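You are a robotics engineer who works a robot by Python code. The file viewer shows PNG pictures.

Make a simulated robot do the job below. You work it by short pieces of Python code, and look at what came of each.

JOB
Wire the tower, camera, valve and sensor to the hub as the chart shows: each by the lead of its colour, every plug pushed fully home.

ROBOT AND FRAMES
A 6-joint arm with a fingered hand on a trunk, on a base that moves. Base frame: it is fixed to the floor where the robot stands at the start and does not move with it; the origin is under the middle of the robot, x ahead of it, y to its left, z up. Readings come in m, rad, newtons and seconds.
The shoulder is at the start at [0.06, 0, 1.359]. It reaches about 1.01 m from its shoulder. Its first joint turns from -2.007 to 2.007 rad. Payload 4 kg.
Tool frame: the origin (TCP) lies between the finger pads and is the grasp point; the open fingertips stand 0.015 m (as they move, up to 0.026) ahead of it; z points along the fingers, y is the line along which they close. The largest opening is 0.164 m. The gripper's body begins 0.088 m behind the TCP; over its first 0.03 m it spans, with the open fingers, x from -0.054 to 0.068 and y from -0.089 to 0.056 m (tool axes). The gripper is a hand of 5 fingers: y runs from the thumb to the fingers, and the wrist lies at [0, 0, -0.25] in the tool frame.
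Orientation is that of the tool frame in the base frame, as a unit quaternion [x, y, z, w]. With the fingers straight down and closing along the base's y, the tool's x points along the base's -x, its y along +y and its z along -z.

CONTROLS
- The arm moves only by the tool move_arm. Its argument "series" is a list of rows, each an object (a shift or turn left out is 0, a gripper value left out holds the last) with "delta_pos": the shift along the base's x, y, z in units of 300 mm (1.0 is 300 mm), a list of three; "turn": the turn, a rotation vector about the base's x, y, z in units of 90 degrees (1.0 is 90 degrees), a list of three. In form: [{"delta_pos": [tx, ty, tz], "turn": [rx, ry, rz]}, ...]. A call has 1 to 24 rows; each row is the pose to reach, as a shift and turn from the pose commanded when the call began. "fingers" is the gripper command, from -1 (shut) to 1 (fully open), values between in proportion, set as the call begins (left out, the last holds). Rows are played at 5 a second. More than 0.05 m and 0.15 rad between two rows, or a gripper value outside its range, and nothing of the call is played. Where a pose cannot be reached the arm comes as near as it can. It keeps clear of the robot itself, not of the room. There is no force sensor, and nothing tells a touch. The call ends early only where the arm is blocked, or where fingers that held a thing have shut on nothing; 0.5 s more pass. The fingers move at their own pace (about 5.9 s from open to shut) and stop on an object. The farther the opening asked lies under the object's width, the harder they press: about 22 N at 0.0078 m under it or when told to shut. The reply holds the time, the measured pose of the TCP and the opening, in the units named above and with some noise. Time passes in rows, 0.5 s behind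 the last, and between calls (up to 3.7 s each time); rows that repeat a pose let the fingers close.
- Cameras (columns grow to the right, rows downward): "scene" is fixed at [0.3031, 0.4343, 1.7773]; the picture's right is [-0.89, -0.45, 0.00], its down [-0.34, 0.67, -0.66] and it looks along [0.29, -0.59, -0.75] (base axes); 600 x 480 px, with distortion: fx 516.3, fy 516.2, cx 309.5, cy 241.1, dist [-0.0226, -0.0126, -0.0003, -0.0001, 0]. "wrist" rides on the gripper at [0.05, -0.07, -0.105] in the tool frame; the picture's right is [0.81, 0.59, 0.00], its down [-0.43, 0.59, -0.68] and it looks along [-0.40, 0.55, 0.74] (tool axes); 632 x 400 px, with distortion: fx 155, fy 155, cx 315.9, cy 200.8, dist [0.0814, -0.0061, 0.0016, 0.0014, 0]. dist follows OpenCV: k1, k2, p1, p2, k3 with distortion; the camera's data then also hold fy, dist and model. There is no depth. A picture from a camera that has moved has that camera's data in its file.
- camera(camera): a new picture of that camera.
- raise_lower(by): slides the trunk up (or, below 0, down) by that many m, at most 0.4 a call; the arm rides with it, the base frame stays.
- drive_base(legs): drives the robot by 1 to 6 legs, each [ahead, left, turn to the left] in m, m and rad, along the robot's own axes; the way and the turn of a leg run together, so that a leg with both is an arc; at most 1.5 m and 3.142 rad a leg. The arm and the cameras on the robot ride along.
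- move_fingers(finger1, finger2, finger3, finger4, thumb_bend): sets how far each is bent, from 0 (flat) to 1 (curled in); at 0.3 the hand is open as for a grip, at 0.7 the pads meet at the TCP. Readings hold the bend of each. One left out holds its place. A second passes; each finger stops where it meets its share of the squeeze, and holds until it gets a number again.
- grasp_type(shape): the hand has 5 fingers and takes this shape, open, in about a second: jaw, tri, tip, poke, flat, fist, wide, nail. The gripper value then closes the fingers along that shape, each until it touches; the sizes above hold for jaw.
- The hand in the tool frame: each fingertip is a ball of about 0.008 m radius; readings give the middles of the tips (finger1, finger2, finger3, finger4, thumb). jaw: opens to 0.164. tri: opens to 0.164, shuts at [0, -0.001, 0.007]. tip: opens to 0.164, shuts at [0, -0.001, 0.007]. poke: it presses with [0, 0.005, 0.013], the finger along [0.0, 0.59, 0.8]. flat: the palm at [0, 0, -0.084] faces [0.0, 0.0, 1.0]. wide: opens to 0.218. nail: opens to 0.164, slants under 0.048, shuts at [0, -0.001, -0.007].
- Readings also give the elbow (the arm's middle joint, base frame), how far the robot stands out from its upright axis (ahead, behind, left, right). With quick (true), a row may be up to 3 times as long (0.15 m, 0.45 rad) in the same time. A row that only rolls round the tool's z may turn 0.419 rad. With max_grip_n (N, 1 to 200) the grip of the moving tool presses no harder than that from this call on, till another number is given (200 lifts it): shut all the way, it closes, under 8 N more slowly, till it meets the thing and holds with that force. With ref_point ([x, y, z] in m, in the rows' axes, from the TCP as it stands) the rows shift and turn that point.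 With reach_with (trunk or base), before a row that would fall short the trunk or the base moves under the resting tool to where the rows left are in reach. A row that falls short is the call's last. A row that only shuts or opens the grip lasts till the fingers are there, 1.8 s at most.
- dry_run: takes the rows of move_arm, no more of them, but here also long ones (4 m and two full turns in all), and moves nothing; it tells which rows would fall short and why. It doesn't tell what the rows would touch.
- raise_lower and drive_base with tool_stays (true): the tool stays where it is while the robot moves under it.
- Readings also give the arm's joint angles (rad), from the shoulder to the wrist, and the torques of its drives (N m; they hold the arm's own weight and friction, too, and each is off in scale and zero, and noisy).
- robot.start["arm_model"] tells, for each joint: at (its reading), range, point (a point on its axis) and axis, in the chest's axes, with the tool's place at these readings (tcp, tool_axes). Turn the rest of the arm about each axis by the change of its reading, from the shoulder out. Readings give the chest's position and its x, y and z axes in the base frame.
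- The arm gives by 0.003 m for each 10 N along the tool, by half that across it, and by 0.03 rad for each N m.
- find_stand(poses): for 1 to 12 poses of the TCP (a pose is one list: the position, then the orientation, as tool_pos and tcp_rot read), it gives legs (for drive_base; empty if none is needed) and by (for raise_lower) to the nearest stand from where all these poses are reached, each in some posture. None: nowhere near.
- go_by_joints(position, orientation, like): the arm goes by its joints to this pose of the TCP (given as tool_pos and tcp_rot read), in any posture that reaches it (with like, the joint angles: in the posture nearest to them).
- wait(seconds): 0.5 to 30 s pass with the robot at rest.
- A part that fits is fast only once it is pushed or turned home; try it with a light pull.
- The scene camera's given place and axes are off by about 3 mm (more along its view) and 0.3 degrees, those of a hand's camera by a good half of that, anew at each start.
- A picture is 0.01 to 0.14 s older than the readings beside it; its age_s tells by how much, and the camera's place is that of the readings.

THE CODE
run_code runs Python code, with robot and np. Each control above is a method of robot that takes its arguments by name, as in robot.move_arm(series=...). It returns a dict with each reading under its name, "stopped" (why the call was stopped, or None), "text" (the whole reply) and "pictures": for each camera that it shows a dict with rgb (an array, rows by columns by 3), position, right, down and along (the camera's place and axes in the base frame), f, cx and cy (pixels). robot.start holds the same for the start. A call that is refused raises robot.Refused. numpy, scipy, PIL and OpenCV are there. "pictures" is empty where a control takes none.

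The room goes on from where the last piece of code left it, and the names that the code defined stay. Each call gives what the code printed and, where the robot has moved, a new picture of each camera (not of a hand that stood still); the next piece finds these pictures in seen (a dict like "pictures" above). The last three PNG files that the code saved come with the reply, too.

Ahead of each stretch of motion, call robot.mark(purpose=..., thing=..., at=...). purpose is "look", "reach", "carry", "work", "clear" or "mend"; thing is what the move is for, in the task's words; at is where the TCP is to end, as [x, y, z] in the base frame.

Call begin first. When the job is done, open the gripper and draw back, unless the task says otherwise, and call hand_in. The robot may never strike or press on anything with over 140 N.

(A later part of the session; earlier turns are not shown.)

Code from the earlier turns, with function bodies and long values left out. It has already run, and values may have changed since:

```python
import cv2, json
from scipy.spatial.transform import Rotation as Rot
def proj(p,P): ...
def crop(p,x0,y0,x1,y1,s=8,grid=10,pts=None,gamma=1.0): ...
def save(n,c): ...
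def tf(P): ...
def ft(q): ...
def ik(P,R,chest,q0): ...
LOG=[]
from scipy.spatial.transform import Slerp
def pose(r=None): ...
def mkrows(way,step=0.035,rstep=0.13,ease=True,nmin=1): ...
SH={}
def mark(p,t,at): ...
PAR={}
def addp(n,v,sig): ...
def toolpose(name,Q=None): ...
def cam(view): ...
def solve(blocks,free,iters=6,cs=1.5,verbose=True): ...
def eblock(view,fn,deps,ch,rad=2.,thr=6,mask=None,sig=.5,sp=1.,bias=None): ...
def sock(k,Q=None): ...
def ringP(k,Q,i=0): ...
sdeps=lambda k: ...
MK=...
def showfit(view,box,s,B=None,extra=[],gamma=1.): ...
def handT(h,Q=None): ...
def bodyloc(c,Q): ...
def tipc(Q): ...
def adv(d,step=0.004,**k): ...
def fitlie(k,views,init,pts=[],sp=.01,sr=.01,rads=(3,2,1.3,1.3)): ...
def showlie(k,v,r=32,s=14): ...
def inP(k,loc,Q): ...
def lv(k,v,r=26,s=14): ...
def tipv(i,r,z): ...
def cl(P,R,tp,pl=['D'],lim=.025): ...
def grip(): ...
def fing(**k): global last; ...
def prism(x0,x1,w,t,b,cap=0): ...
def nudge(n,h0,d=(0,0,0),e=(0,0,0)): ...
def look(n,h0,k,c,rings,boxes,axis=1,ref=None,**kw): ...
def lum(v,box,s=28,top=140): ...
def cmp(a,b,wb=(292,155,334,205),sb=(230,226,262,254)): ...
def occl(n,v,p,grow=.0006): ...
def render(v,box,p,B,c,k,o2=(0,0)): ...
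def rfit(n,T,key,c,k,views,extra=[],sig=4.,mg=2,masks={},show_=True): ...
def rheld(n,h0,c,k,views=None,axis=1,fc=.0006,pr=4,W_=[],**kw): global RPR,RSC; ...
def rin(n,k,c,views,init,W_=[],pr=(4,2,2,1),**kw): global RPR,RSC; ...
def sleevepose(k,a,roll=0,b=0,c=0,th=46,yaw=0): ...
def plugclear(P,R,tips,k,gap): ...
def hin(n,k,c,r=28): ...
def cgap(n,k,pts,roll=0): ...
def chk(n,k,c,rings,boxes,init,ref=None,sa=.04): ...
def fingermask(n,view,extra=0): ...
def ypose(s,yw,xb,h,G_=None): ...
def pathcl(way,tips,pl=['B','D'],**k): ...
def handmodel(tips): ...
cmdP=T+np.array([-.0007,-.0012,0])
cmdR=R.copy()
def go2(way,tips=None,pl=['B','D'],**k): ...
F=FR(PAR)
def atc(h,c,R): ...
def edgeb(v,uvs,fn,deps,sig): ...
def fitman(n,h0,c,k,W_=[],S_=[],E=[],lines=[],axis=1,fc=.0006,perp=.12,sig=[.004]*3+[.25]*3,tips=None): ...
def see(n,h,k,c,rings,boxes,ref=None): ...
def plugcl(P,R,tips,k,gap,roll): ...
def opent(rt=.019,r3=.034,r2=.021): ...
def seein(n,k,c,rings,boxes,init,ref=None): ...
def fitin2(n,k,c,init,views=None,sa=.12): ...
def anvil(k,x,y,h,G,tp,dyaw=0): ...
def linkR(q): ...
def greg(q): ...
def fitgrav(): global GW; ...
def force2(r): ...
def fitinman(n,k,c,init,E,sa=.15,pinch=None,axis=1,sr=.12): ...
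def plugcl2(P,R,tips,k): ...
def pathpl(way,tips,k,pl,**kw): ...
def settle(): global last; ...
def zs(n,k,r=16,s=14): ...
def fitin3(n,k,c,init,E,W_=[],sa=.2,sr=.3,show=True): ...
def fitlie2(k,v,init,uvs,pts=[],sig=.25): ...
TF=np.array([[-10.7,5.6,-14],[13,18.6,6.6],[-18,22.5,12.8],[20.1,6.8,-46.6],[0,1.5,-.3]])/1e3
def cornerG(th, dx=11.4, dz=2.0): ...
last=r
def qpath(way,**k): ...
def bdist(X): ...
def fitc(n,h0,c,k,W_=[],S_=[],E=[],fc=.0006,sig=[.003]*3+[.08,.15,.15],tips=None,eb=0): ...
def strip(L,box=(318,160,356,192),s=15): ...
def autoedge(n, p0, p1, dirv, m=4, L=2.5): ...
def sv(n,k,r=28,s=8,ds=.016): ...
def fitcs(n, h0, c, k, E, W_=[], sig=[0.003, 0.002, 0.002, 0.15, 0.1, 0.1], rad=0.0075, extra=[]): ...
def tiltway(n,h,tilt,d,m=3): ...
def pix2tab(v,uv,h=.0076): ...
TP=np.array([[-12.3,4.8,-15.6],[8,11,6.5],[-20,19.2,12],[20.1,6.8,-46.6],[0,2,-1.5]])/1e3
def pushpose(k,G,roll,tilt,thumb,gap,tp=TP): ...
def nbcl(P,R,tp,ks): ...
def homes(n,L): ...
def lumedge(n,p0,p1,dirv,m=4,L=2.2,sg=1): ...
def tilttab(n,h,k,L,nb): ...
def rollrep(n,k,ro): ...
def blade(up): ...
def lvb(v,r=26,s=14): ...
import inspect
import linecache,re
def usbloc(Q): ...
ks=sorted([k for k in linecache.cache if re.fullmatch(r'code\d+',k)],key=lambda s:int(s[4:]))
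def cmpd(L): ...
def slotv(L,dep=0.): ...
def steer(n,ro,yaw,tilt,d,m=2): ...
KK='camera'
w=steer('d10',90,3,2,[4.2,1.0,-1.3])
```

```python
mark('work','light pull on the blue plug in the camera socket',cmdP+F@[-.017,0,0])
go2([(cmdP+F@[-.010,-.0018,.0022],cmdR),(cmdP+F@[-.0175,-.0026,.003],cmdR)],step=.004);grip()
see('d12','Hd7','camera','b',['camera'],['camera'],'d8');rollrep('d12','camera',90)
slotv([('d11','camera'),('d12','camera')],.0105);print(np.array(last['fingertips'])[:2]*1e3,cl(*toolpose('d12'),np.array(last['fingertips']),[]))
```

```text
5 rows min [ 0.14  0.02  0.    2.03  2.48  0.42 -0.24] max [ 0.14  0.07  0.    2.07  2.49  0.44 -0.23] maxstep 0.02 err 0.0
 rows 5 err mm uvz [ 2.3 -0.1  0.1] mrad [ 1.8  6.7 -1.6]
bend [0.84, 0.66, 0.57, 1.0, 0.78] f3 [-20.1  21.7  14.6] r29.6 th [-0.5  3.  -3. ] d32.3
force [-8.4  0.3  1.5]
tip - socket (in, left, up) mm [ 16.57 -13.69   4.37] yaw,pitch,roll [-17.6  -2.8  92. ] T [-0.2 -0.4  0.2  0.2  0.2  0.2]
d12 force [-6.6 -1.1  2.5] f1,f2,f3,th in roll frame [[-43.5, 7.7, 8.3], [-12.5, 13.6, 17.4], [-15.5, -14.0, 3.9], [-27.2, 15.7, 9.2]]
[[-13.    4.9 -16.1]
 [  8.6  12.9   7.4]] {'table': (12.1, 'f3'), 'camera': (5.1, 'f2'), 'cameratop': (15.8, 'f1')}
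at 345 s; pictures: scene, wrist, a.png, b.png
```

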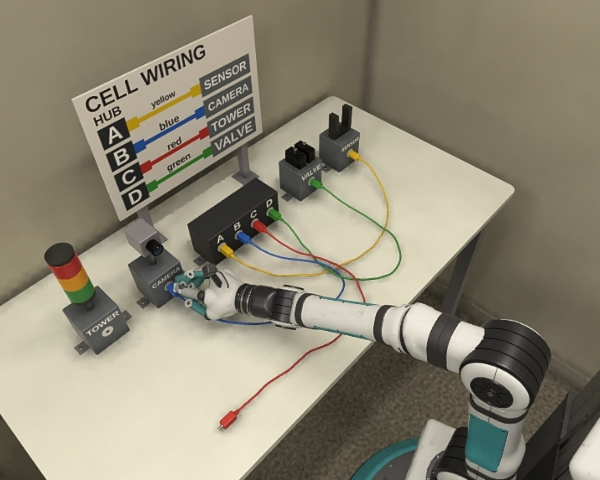

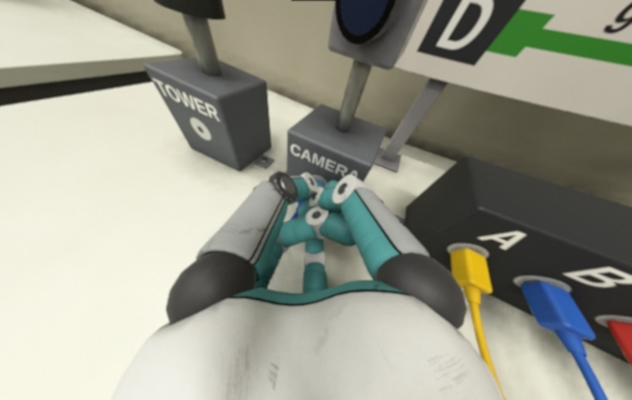

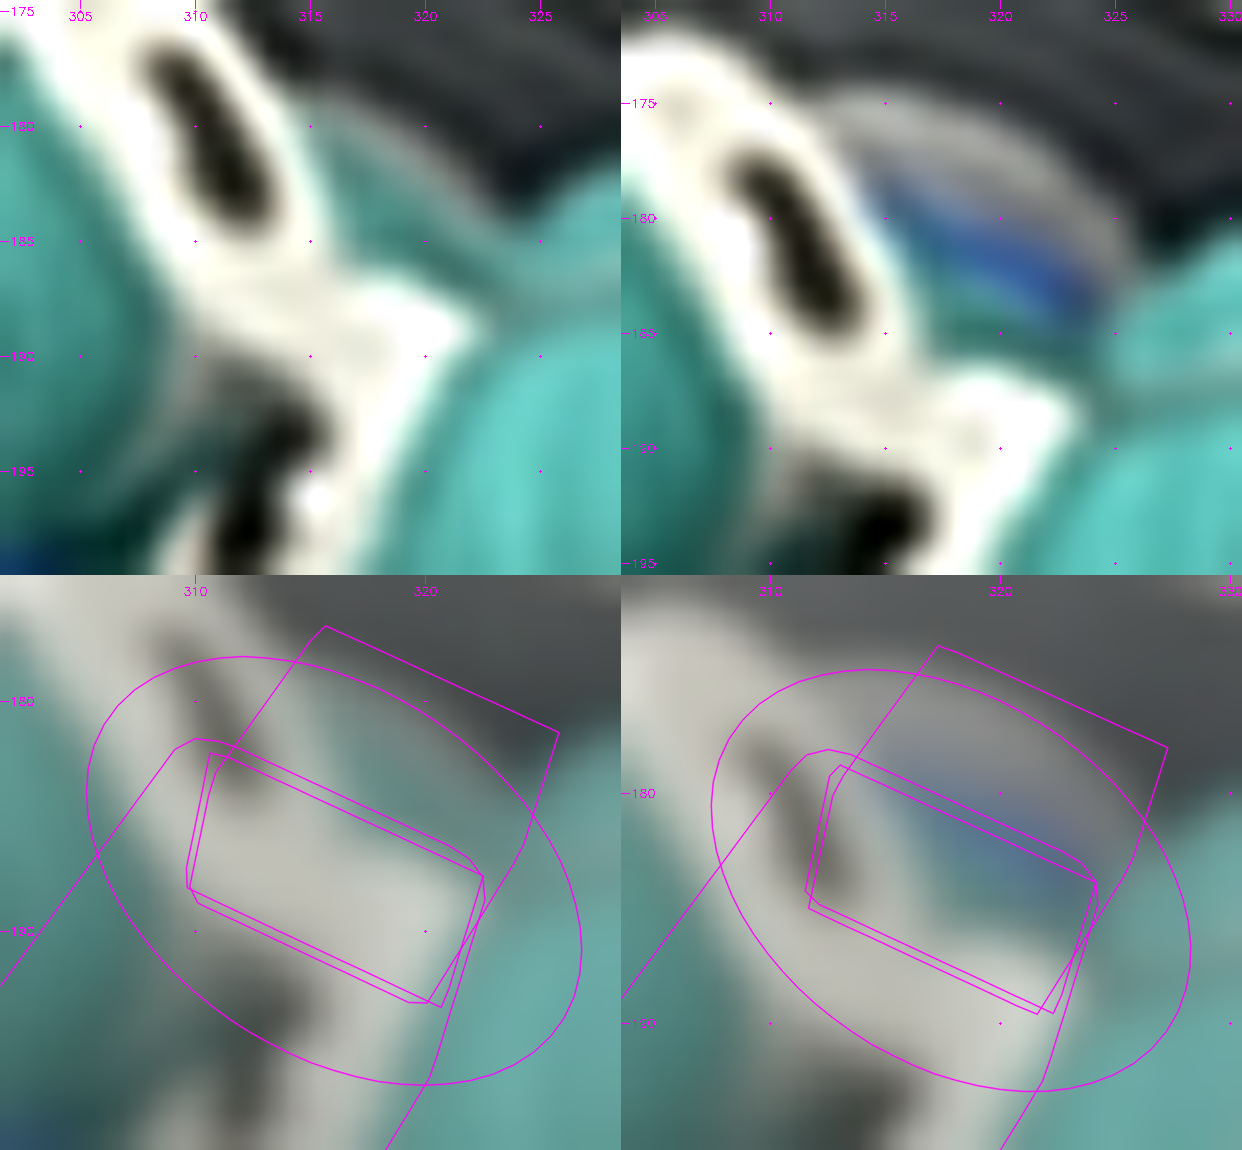

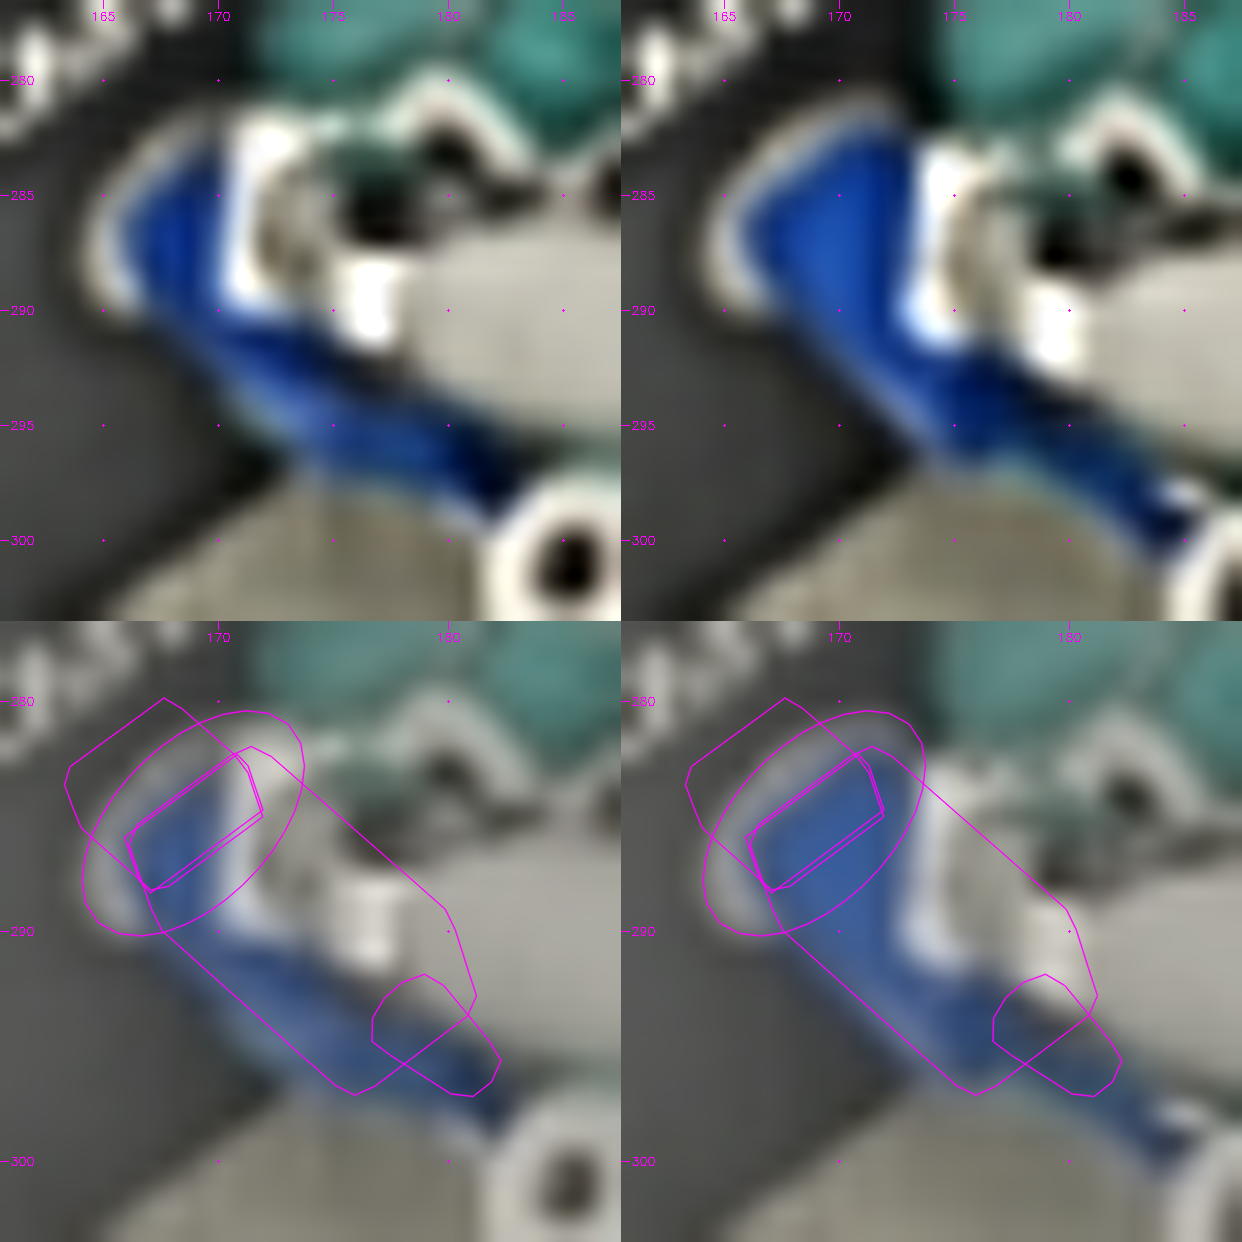

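```python
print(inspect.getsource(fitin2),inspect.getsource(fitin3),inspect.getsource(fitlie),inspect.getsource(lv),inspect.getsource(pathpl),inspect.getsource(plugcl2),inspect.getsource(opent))
save('/tmp/a.png',np.vstack([crop(SH[n],435,230,632,360,8,10,gamma=.8) for n in('d12',)]))
save('/tmp/b.png',np.vstack([np.hstack([crop(SH[n],250,60,370,150,6,10) for n in L]) for L in(('d1','d2'),('d3','d4'))]))
print(PAR['LrL'])
```

```text
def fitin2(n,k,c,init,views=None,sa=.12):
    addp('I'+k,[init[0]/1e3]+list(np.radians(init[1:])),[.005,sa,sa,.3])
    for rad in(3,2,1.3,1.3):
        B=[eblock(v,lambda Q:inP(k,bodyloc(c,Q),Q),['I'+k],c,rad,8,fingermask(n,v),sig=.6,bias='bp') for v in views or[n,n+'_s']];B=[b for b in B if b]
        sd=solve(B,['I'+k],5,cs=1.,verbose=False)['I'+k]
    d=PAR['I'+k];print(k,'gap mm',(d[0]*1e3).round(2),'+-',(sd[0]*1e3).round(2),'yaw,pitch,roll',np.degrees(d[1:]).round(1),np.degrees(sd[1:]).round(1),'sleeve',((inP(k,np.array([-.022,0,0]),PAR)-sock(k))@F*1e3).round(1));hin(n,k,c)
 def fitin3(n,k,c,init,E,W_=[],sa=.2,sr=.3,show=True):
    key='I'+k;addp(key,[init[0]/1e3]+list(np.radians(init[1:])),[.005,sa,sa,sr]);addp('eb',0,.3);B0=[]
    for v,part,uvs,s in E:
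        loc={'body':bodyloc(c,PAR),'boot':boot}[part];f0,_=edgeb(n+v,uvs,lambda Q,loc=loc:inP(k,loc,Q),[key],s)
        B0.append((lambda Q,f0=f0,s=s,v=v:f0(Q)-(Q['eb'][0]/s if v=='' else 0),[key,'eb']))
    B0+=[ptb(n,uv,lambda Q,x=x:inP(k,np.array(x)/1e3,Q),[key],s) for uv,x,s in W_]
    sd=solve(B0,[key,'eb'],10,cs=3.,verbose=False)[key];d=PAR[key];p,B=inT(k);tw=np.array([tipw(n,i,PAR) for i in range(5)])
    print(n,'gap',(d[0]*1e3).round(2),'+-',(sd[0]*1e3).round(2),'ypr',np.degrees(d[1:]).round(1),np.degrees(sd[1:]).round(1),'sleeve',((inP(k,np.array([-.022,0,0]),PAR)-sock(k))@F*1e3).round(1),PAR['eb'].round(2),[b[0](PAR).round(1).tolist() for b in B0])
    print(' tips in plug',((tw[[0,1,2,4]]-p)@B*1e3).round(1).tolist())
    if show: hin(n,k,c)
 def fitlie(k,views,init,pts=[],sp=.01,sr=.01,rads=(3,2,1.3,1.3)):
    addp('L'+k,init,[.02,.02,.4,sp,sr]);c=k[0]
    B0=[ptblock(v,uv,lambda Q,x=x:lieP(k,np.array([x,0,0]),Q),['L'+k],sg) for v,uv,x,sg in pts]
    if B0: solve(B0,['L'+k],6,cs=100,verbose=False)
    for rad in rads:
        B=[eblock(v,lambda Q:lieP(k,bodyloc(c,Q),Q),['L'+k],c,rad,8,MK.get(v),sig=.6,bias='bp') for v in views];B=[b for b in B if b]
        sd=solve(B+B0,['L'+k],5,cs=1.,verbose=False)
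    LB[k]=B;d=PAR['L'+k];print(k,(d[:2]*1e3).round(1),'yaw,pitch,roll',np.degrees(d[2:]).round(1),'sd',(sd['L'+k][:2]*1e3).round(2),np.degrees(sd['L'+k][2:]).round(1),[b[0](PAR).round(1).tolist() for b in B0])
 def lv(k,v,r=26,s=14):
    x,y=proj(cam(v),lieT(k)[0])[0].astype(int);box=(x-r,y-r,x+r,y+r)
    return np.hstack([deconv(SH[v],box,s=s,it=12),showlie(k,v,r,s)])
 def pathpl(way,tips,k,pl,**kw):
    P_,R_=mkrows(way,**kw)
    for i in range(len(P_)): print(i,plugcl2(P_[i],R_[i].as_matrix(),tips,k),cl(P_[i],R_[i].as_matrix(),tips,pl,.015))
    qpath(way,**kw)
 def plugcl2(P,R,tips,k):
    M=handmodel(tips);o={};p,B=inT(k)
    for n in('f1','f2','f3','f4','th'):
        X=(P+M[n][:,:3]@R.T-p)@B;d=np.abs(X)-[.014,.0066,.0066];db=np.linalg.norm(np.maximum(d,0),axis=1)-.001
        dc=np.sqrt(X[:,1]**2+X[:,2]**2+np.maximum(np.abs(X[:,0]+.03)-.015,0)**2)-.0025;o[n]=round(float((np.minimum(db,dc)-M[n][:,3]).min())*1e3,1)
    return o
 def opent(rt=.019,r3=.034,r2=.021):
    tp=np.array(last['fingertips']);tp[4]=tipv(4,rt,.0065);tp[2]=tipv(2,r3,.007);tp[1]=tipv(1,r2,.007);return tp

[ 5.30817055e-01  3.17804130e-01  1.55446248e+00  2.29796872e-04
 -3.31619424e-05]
at 345 s; pictures: a.png, b.png
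```

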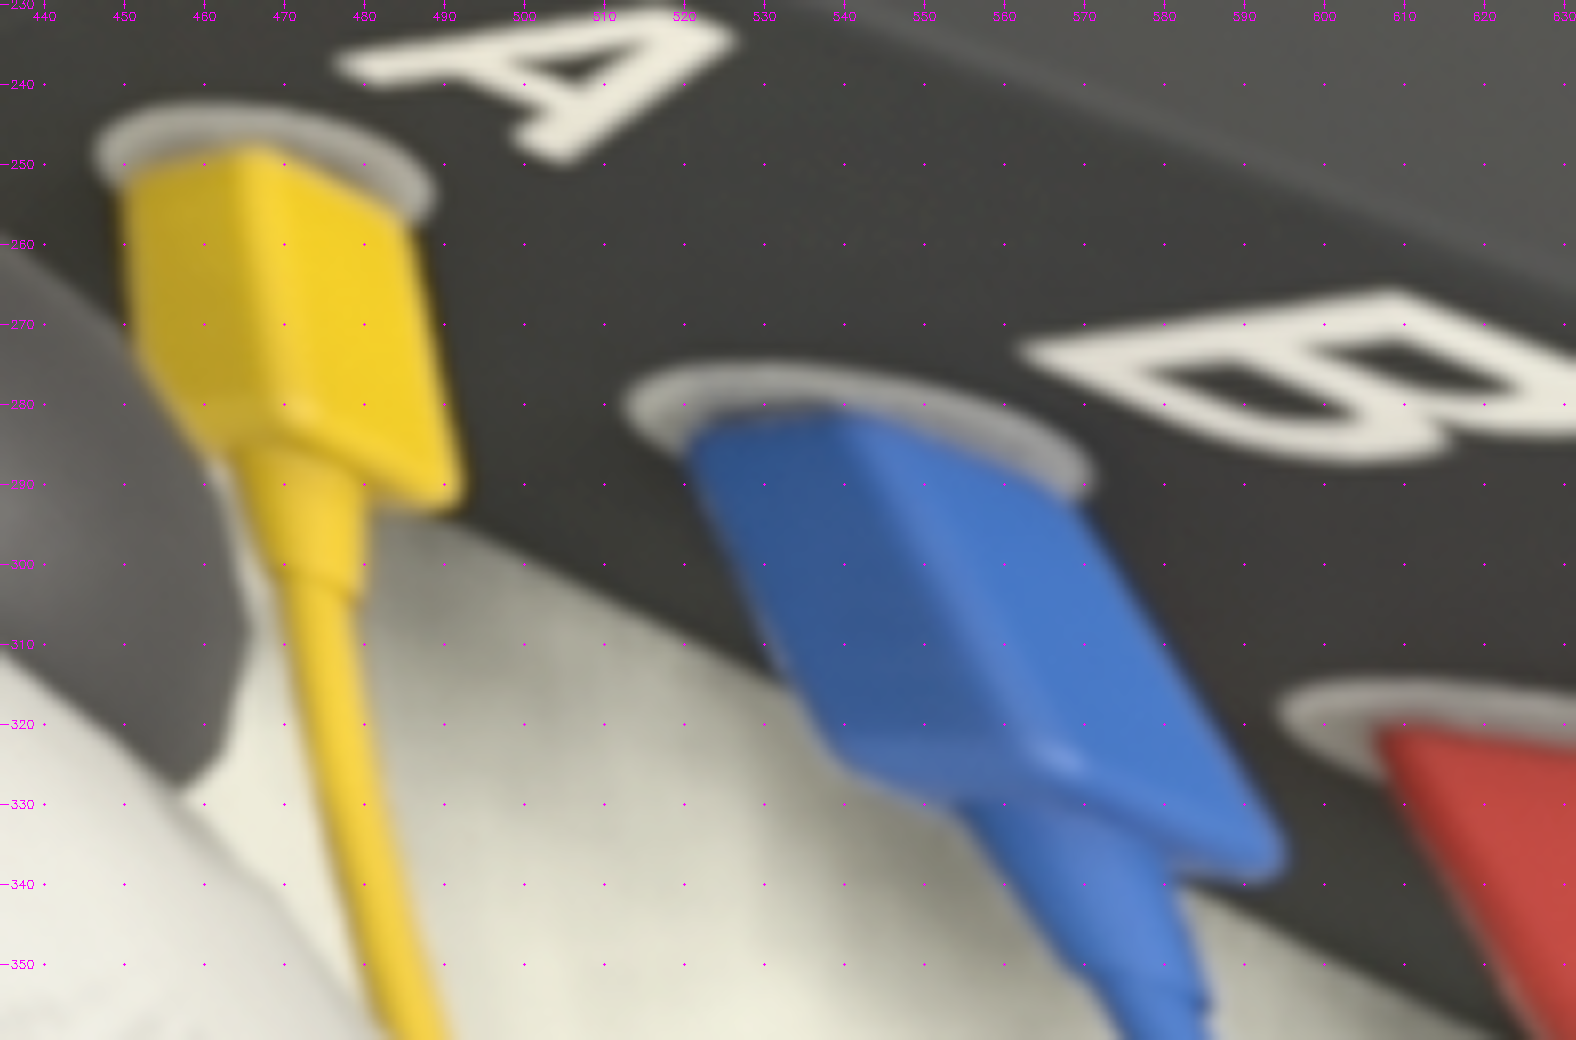

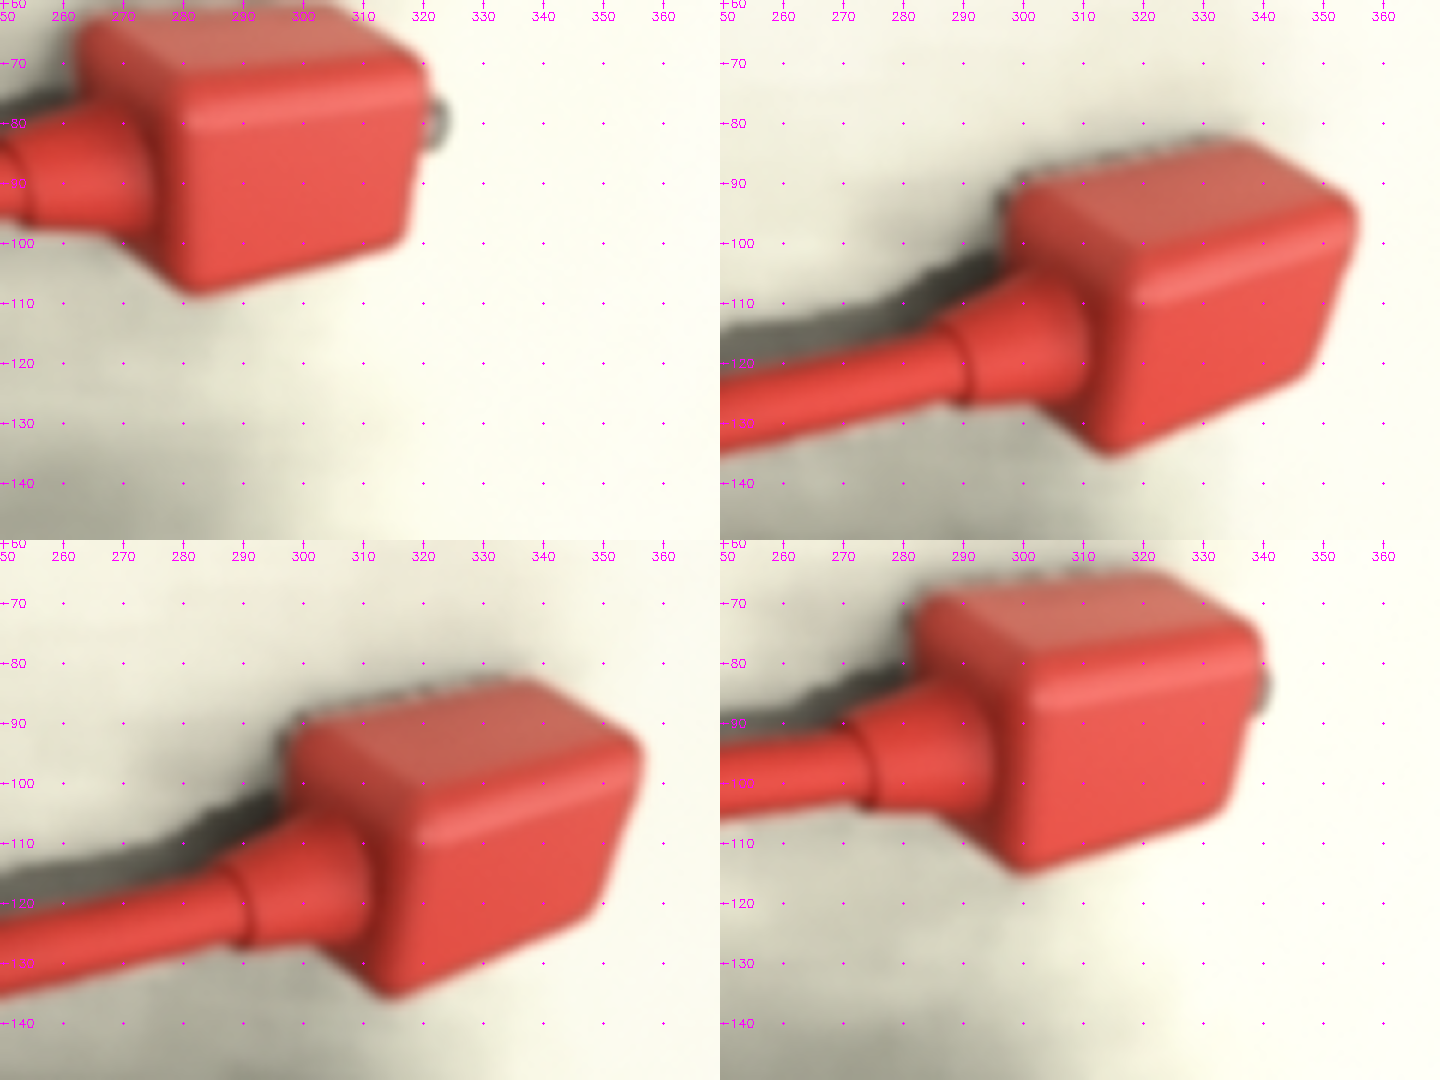

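```python
def gapfit(n,k,c,ro,r=45,s=8):
    v=n+'x'+k;SH[v]=SH[n];addp('T'+v,PAR['T'+n].copy(),[.001]*3+[.02]*3);MK[v]=None
    im=SH[n]['rgbf'];ch=im.max(2)-im.min(2);MK[v]=cv2.dilate((ch>35).astype(np.uint8),np.ones((3,3)))>0
    for rad in(2.5,2.5,2,1.5):
        B=[eblock(v,lambda Q:ringP(k,Q),sdeps(k),'w',rad,10,MK[v],sig=.35,bias='br')];solve(B,['T'+v],4,cs=1.,verbose=False)
    addp('I'+k,[.001,0,0,np.radians(ro)],[.005,.05,.05,.3])
    for rad in(3,2,1.3,1.3):
        B2=[eblock(v,lambda Q:inP(k,bodyloc(c,Q),Q),['I'+k],c,rad,8,None,sig=.6,bias='bp')];sd=solve(B2,['I'+k],5,cs=1.,verbose=False)['I'+k]
    d=PAR['I'+k];print(n,k,'gap',(d[0]*1e3).round(2),(sd[0]*1e3).round(2),np.degrees(d[1:]).round(1),(PAR['T'+v]*1e3).round(1))
    x,y=proj(cam(v),inP(k,np.array([.002,0,0]),PAR))[0].astype(int)
    return showfit(v,(x-r,y-r,x+r,y+r),s,B+B2,[],gamma=.8)
o=[[gapfit(n,k,c,ro) for k,c,ro in(('A','y',5),('B','b',0))] for n in('d12','d10')]
save('/tmp/a.png',np.vstack([np.hstack(x) for x in o]))
for v in('d1','d2','d4'): MK[v]=None;fitlie('rL',[v],[.529,.3155,np.radians(89),0,0],rads=(6,4,3,2,1.5))
fitlie('rL',['d1','d2','d4'],PAR['LrL'].copy(),rads=(4,3,2,1.5))
save('/tmp/b.png',np.hstack([showlie('rL',v,45,7) for v in('d1','d2','d4')]))
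```

```text
d12 A gap 2.26 0.43 [-1.  -1.7 19.8] [-0.3 -0.1  0.2 -0.7  1.4 -4.1]
d12 B gap 1.79 0.32 [1.6 1.4 5.9] [-0.3 -0.4  0.2 -1.4 -8.7 -2.8]
d10 A gap 2.48 0.36 [-3.2 -1.9 -5.5] [ 1.  -0.1 -0.7 -0.6 -7.8 -1.4]
d10 B gap 1.72 0.26 [2.7 1.1 7.3] [ 1.  -0.1 -0.7  0.2 -6.5  0.9]
rL [529.2 316.5] yaw,pitch,roll [88.9  0.6 -0.3] sd [0.07 0.13] [0.3 0.5 0.4] []
rL [530.2 317.9] yaw,pitch,roll [89.3  0.8  0.3] sd [0.08 0.14] [0.3 0.4 0.4] []
rL [530.3 317.6] yaw,pitch,roll [89.7  0.7  0.8] sd [0.07 0.14] [0.3 0.5 0.4] []
rL [530.2 317.6] yaw,pitch,roll [89.1  1.3  0.9] sd [0.06 0.1 ] [0.2 0.3 0.3] []
at 345 s; pictures: a.png, b.png
```

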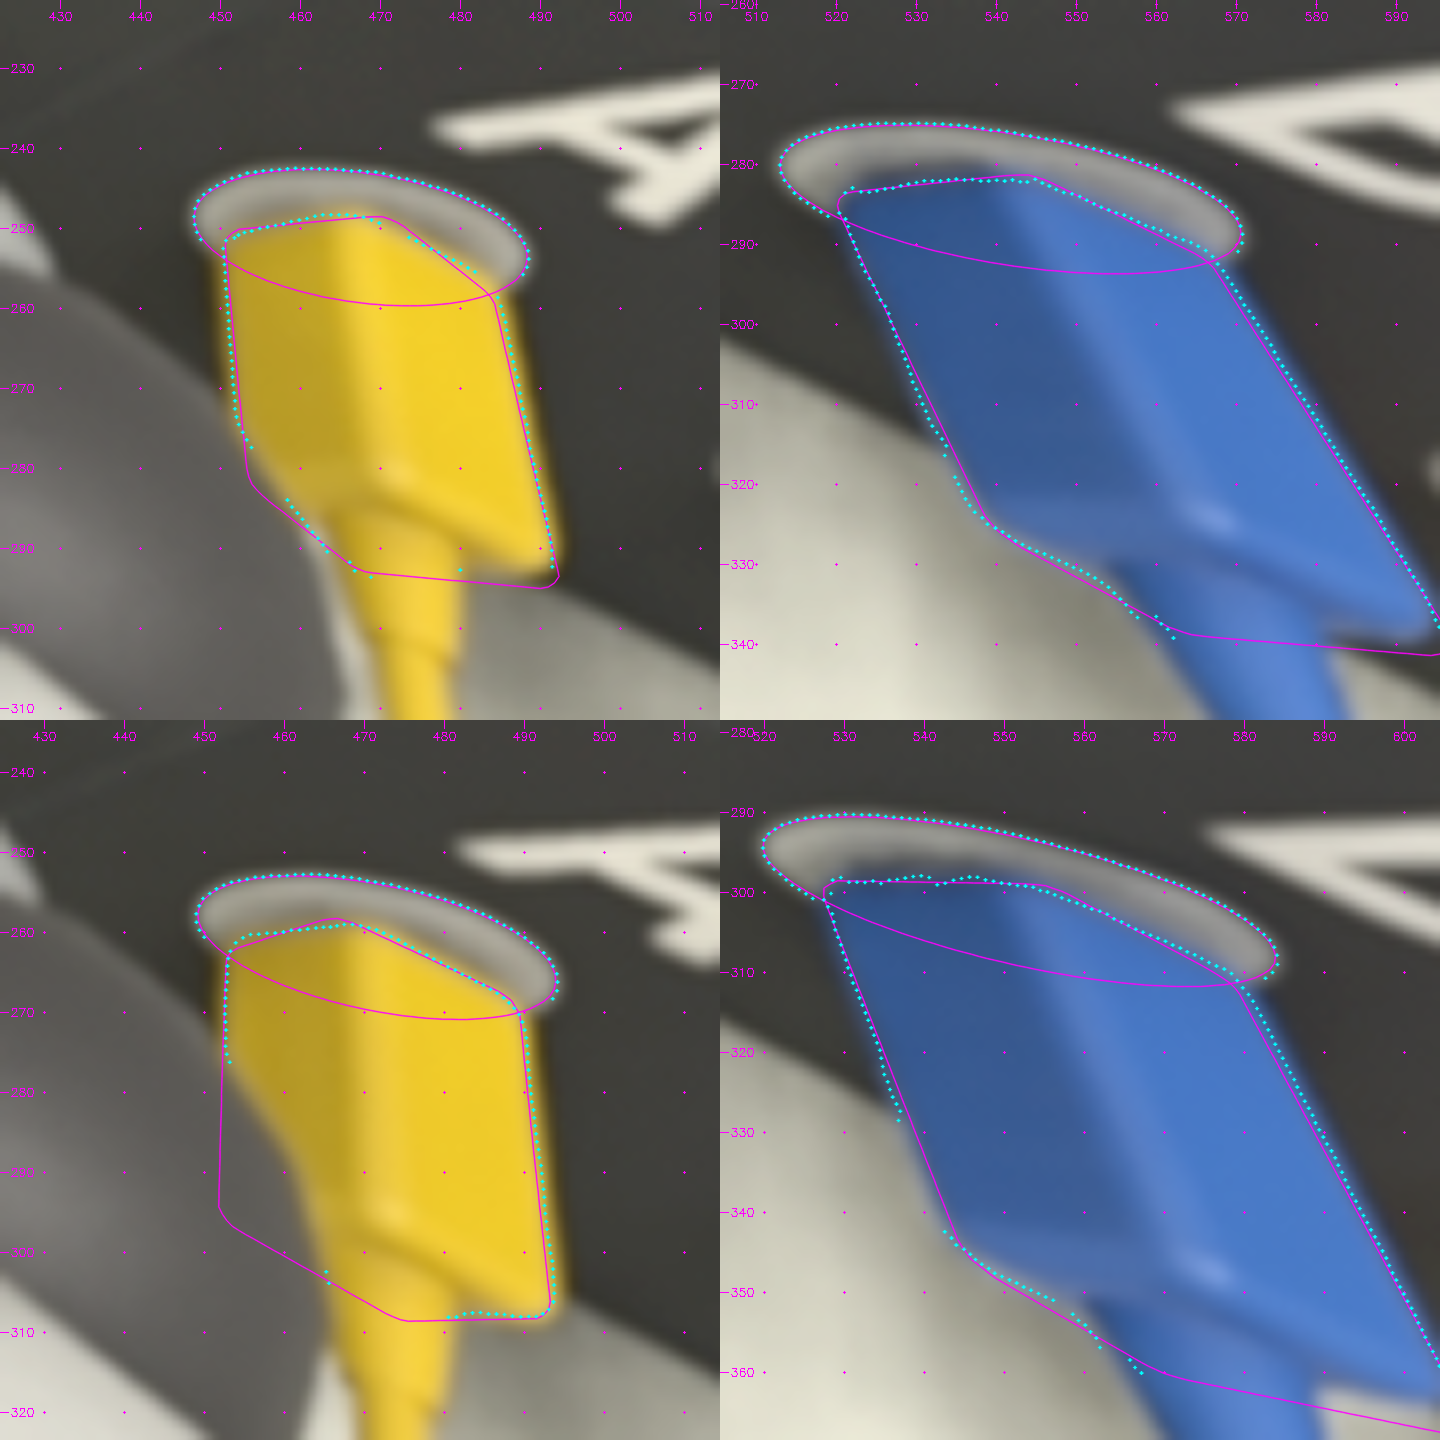

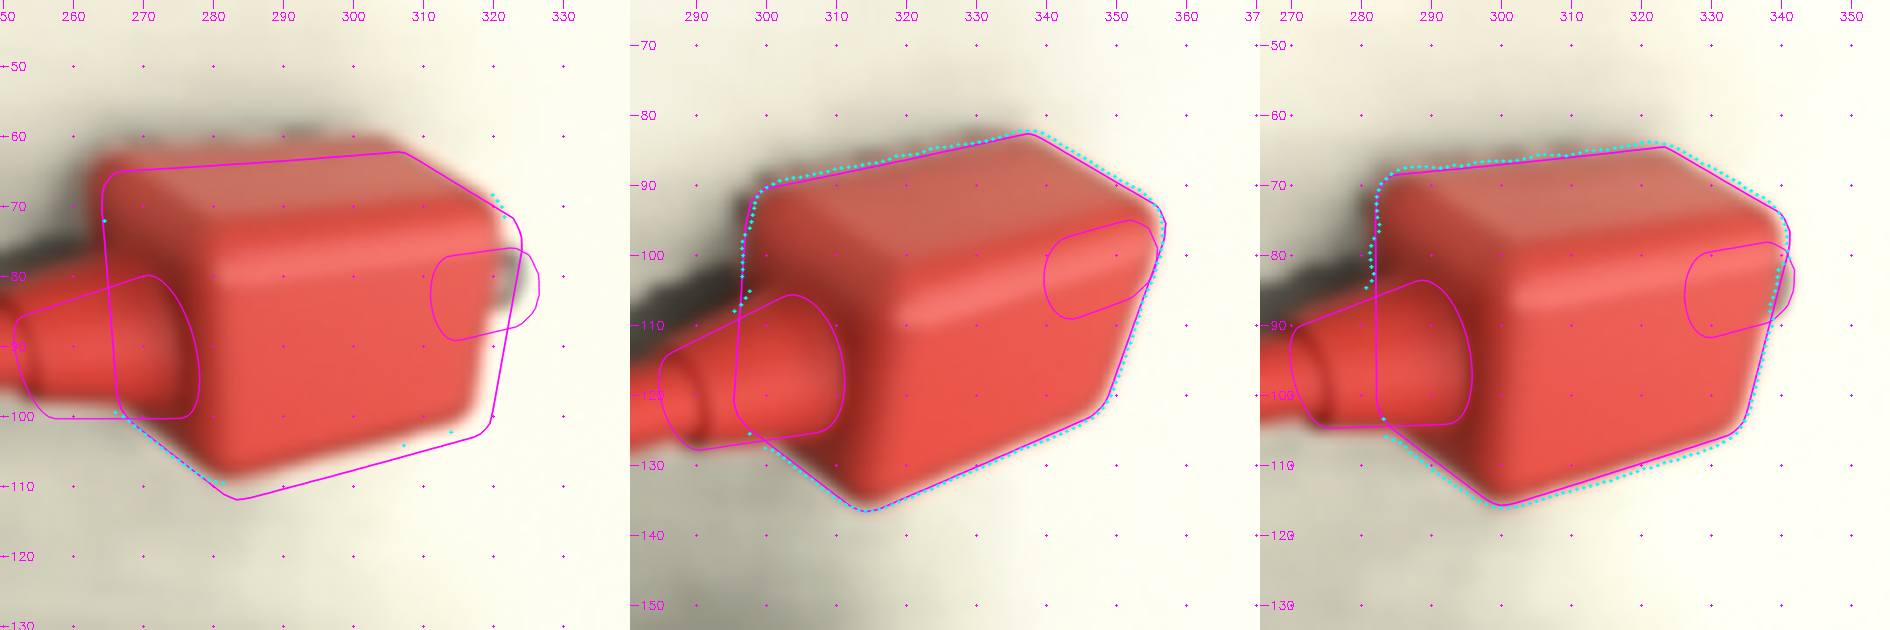

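```python
PAR['LrL'][:]=[.5300,.3174,np.radians(89.3),0,0]
ch=np.array(last['chest position']);print(ch)
Gp=cornerG(44,9.5,2.2)
for dzz in(0,.02,.04,.06):
    c2=ch+[0,0,dzz];print('trunk',dzz)
    Pg,Rg_=anvil('rL',-.0142,.0162,.0108,Gp,TF)
    for h in(0,.027,.05):
        q,e=ik(Pg+[0,0,h],Rg_,c2,[.1,-.2,0,2.2,1,.7,-1]);print('  pick',h,q.round(2),round(e,4))
    for ro in(10,30,45,60):
        o=[]
        for tl,tx,gp in((0,-15,9),(17,-4,1)):
            Pp,Rp=pushpose('tower',handT('Hd4')[1],ro,tl,(tx,14.8,5),gp);q,e=ik(Pp,Rp,c2,[.3,0,0,1.7,np.radians(ro),.6,.6]);o+=[q.round(2)[[0,1,3,4,5,6]].tolist()]
        print('  tower',ro,o,cl(Pp,Rp,TP,['camera']))
addp('Icamera',[.001,0,0,np.radians(90)],.1)
for rt,r3 in((.007,.031),(.014,.035)):
    to=opent(rt,r3,.0225);print(plugcl2(*toolpose('d12'),to,'camera'),cl(*toolpose('d12'),to,[]))
```

```text
[0.105  0.0097 0.7799]
trunk 0
  pick 0 [ 0.07 -0.31  0.    2.2   0.88  1.05 -0.93] 0.0
  pick 0.027 [ 0.07 -0.31  0.    2.13  0.85  1.1  -0.87] 0.0033
  pick 0.05 [ 0.07 -0.31  0.    2.07  0.83  1.14 -0.82] 0.0055
  tower 10 [[-0.38, 0.36, 1.33, -0.69, 0.93, 1.87], [-0.41, 0.35, 1.5, -1.17, 0.8, 2.37]] {'tower': (0.5, 'f2'), 'towertop': (15.6, 'f2')}
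  tower 30 [[-0.28, 0.25, 1.48, -0.43, 0.66, 1.89], [-0.35, 0.27, 1.59, -1.11, 0.59, 2.6]] {'tower': (0.5, 'f2'), 'towertop': (15.5, 'f2')}
  tower 45 [[-0.21, 0.19, 1.59, -0.12, 0.45, 1.77], [-0.3, 0.22, 1.66, 2.03, -0.41, -0.32]] {'tower': (0.5, 'f2'), 'towertop': (16.4, 'f2')}
  tower 60 [[-0.13, 0.15, 1.71, 0.51, 0.29, 1.32], [-0.25, 0.18, 1.74, 1.83, -0.23, 0.08]] {'table': (24.0, 'f3'), 'tower': (0.5, 'f2'), 'towertop': (18.8, 'f2')}
trunk 0.02
  pick 0 [ 0.07 -0.3   0.    2.24  0.91  1.01 -0.98] 0.0
  pick 0.027 [ 0.07 -0.31  0.    2.18  0.87  1.06 -0.91] 0.0005
  pick 0.05 [ 0.07 -0.31  0.    2.12  0.85  1.11 -0.86] 0.0037
  tower 10 [[-0.38, 0.37, 1.38, -0.71, 0.89, 1.91], [-0.41, 0.36, 1.53, -1.22, 0.79, 2.43]] {'tower': (0.5, 'f2'), 'towertop': (15.6, 'f2')}
  tower 30 [[-0.28, 0.26, 1.52, -0.45, 0.62, 1.92], [-0.35, 0.28, 1.62, -1.17, 0.57, 2.67]] {'tower': (0.5, 'f2'), 'towertop': (15.5, 'f2')}
  tower 45 [[-0.21, 0.2, 1.63, -0.13, 0.41, 1.79], [-0.3, 0.23, 1.7, 1.92, -0.39, -0.21]] {'tower': (0.5, 'f2'), 'towertop': (16.4, 'f2')}
  tower 60 [[-0.13, 0.16, 1.74, 0.6, 0.25, 1.23], [-0.25, 0.2, 1.77, 1.63, -0.22, 0.3]] {'table': (24.0, 'f3'), 'tower': (0.5, 'f2'), 'towertop': (18.8, 'f2')}
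trunk 0.04
  pick 0 [ 0.07 -0.28  0.    2.27  0.93  0.98 -1.03] 0.0
  pick 0.027 [ 0.07 -0.3   0.    2.22  0.9   1.03 -0.96] 0.0
  pick 0.05 [ 0.07 -0.31  0.    2.17  0.87  1.07 -0.91] 0.001
  tower 10 [[-0.38, 0.37, 1.42, -0.74, 0.86, 1.95], [-0.41, 0.38, 1.56, -1.26, 0.77, 2.49]] {'tower': (0.5, 'f2'), 'towertop': (15.6, 'f2')}
  tower 30 [[-0.28, 0.27, 1.56, -0.49, 0.58, 1.96], [-0.35, 0.3, 1.65, 1.9, -0.55, -0.39]] {'tower': (0.5, 'f2'), 'towertop': (15.5, 'f2')}
  tower 45 [[-0.21, 0.21, 1.67, -0.15, 0.36, 1.8], [-0.3, 0.25, 1.73, 1.81, -0.37, -0.09]] {'tower': (0.5, 'f2'), 'towertop': (16.4, 'f2')}
  tower 60 [[-0.13, 0.17, 1.77, 0.72, 0.21, 1.1], [-0.25, 0.21, 1.8, 1.42, -0.22, 0.51]] {'table': (24.0, 'f3'), 'tower': (0.5, 'f2'), 'towertop': (18.8, 'f2')}
trunk 0.06
  pick 0 [ 0.07 -0.26  0.    2.3   0.97  0.95 -1.08] 0.0
  pick 0.027 [ 0.07 -0.28  0.    2.26  0.92  0.99 -1.01] 0.0
  pick 0.05 [ 0.07 -0.3   0.    2.22  0.89  1.03 -0.95] 0.0
  tower 10 [[-0.38, 0.38, 1.46, -0.76, 0.83, 1.99], [-0.41, 0.39, 1.59, -1.3, 0.76, 2.55]] {'tower': (0.5, 'f2'), 'towertop': (15.6, 'f2')}
  tower 30 [[-0.28, 0.28, 1.6, -0.52, 0.53, 2.0], [-0.35, 0.31, 1.68, 1.83, -0.54, -0.3]] {'tower': (0.5, 'f2'), 'towertop': (15.5, 'f2')}
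  tower 45 [[-0.21, 0.22, 1.7, -0.17, 0.31, 1.83], [-0.3, 0.27, 1.75, 1.7, -0.37, 0.03]] {'tower': (0.5, 'f2'), 'towertop': (16.4, 'f2')}
  tower 60 [[-0.13, 0.19, 1.8, 0.89, 0.18, 0.93], [-0.25, 0.23, 1.83, 1.22, -0.23, 0.71]] {'table': (24.0, 'f3'), 'tower': (0.5, 'f2'), 'towertop': (18.8, 'f2')}
{'f1': 0.6, 'f2': 9.7, 'f3': -1.0, 'f4': 3.6, 'th': 5.7} {'table': (0.4, 'f3'), 'camera': (2.8, 'f2'), 'cameratop': (12.1, 'th')}
{'f1': 0.6, 'f2': 9.7, 'f3': 2.9, 'f4': 3.6, 'th': 10.5} {'table': (-2.0, 'f3'), 'camera': (2.8, 'f2'), 'cameratop': (9.2, 'th')}
at 345 s; pictures: none, as the robot has not moved
```

```python
T,R=toolpose('d12');tp=np.array(last['fingertips']);mid=(tp[2]+tp[4])/2
to=opent(.009,.031,.0225);to[2]=tp[2]
def rollw(ro,d): Q=Rot.from_rotvec(F[:,0]*np.radians(ro)).as_matrix();return (cmdP+R@mid-Q@R@mid+F@np.array(d)/1e3,Q@cmdR)
w=[rollw(-4,[0,-8,-1.5]),rollw(-10,[-6,-22,0])]
pathpl(w,to,'camera',['A'],step=.006,rstep=.05)
P_,R_=mkrows(w,step=.006,rstep=.05)
for r3 in(.026,.02,.011):
    t2=to.copy();t2[2]=tipv(2,r3,.007);print(r3,[cl(P_[i],R_[i].as_matrix(),t2,[]).get('table') for i in range(len(P_))],plugcl2(P_[-1],R_[-1].as_matrix(),t2,'camera'))
for h in(.01,.02,.03,.04): print(h,plugcl2(P_[-1]+[0,0,h],R_[-1].as_matrix(),to,'camera'),cl(P_[-1]+[0,0,h],R_[-1].as_matrix(),to,['A']))
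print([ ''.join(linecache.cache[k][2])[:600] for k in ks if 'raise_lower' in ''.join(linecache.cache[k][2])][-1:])
```

```text
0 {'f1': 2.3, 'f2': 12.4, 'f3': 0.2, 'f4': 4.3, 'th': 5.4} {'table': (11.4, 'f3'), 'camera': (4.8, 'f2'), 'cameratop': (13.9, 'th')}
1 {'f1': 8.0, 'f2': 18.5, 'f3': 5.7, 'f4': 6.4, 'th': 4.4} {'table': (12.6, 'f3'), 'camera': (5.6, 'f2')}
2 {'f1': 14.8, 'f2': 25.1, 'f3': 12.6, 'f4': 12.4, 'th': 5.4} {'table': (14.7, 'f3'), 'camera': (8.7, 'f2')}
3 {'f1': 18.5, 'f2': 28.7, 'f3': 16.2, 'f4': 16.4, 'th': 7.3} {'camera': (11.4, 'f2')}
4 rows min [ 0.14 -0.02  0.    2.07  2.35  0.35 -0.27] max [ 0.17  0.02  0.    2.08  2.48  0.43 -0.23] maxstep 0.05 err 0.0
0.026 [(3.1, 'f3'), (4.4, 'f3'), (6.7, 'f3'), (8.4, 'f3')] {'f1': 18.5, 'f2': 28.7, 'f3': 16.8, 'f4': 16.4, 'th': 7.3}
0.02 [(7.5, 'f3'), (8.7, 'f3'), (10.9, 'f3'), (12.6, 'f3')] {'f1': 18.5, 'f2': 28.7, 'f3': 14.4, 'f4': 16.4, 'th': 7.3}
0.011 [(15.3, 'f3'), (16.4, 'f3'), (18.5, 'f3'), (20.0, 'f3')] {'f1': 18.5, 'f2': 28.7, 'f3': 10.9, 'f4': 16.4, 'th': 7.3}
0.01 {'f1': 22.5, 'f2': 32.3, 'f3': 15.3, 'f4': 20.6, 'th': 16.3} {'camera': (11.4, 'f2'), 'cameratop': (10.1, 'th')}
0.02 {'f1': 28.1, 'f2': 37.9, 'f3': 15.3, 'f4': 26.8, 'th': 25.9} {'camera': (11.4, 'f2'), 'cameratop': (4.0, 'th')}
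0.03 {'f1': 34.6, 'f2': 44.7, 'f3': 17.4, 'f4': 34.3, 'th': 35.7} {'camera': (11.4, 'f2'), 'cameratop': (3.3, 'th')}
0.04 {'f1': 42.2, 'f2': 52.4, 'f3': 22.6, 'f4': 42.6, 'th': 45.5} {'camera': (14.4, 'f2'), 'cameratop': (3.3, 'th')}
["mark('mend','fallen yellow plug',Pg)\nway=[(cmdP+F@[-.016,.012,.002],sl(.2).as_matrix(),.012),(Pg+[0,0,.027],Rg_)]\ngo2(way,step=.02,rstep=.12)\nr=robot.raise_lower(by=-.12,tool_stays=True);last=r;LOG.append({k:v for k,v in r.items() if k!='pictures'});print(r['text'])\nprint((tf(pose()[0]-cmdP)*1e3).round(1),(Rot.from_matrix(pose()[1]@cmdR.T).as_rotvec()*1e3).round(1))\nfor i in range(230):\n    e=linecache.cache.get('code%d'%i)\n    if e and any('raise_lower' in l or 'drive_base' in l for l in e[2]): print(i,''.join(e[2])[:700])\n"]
at 345 s; pictures: none, as the robot has not moved
```

```python
wA=[rollw(-4,[0,-8,-1.5])+(.008,),rollw(-10,[-8,-22,0])+(.012,),rollw(-18,[-38,-28,8])]
pathpl(wA,to,'camera',['A'],step=.018,rstep=.08)
for h in(.02,.04): print(h,plugcl2(wA[-1][0]+[0,0,h],wA[-1][1],to,'camera'),cl(wA[-1][0]+[0,0,h],wA[-1][1],to,['A']),nbcl(wA[-1][0],wA[-1][1],to,['A','camera']))
assert min(v[0] for v in cl(wA[-1][0]+[0,0,.04],wA[-1][1],to,['A'],1).values())>12
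Pg,Rg_=anvil('rL',-.0142,.0162,.0108,Gp,TF)
mark('clear','blue plug in the camera socket',wA[-1][0]+[0,0,.04])
fing(thumb_bend=.69,finger2=.645)
go2(wA,step=.018,rstep=.08);grip()
r=robot.raise_lower(by=.04);last=r;LOG.append({k:v for k,v in r.items() if k!='pictures'});cmdP=cmdP+[0,0,.04]
print(r['stopped'],r['chest position'],(tf(pose()[0]-cmdP)*1e3).round(1),(Rot.from_matrix(pose()[1]@cmdR.T).as_rotvec()*1e3).round(1))
sl=Slerp([0,1],Rot.from_matrix([cmdR,Rg_]))
wB=[(ft([.68,.22,.97]),sl(.35).as_matrix()),(ft([.56,.285,.93]),sl(.88).as_matrix()),(Pg+[0,0,.027],Rg_)]
pathcl(wB,np.array(last['fingertips']),['A','camera'],step=.04,rstep=.11)
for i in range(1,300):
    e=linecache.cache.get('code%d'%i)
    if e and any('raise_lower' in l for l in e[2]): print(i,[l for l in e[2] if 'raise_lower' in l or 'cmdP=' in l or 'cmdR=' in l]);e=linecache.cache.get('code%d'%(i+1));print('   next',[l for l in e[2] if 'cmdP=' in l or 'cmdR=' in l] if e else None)
```

```text
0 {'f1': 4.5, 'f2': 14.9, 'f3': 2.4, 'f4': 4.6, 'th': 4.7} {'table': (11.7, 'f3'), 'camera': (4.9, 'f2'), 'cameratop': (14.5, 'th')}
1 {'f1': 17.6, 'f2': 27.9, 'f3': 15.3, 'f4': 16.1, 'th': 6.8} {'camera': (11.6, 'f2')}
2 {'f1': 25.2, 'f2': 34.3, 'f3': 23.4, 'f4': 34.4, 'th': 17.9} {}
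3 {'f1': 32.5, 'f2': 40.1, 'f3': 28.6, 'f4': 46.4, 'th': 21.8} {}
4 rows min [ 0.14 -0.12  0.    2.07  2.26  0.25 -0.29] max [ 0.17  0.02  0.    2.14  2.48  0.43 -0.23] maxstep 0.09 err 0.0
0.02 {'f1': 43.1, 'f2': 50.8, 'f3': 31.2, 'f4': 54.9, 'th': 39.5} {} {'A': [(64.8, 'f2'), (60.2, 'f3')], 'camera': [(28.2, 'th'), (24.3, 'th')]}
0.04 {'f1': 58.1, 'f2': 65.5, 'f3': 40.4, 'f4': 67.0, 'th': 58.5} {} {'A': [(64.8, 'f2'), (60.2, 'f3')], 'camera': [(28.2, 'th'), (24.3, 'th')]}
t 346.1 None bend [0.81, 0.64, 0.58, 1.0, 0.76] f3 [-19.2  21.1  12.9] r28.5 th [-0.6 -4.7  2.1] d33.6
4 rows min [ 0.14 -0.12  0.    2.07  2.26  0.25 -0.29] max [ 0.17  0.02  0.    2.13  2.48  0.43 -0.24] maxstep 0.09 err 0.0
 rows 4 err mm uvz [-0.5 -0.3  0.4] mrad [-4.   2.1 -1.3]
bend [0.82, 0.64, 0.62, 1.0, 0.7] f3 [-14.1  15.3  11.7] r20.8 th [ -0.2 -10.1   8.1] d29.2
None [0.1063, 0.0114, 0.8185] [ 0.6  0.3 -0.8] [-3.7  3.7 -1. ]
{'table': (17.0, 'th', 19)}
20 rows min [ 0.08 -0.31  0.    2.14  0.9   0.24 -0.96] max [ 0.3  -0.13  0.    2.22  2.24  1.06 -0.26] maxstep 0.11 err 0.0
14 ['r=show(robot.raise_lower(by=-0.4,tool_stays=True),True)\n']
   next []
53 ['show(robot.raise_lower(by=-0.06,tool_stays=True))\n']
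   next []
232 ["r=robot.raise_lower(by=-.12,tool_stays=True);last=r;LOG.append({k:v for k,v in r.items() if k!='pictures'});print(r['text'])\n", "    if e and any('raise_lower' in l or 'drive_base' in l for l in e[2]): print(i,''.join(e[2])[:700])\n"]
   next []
at 348 s; pictures: scene, wrist
```

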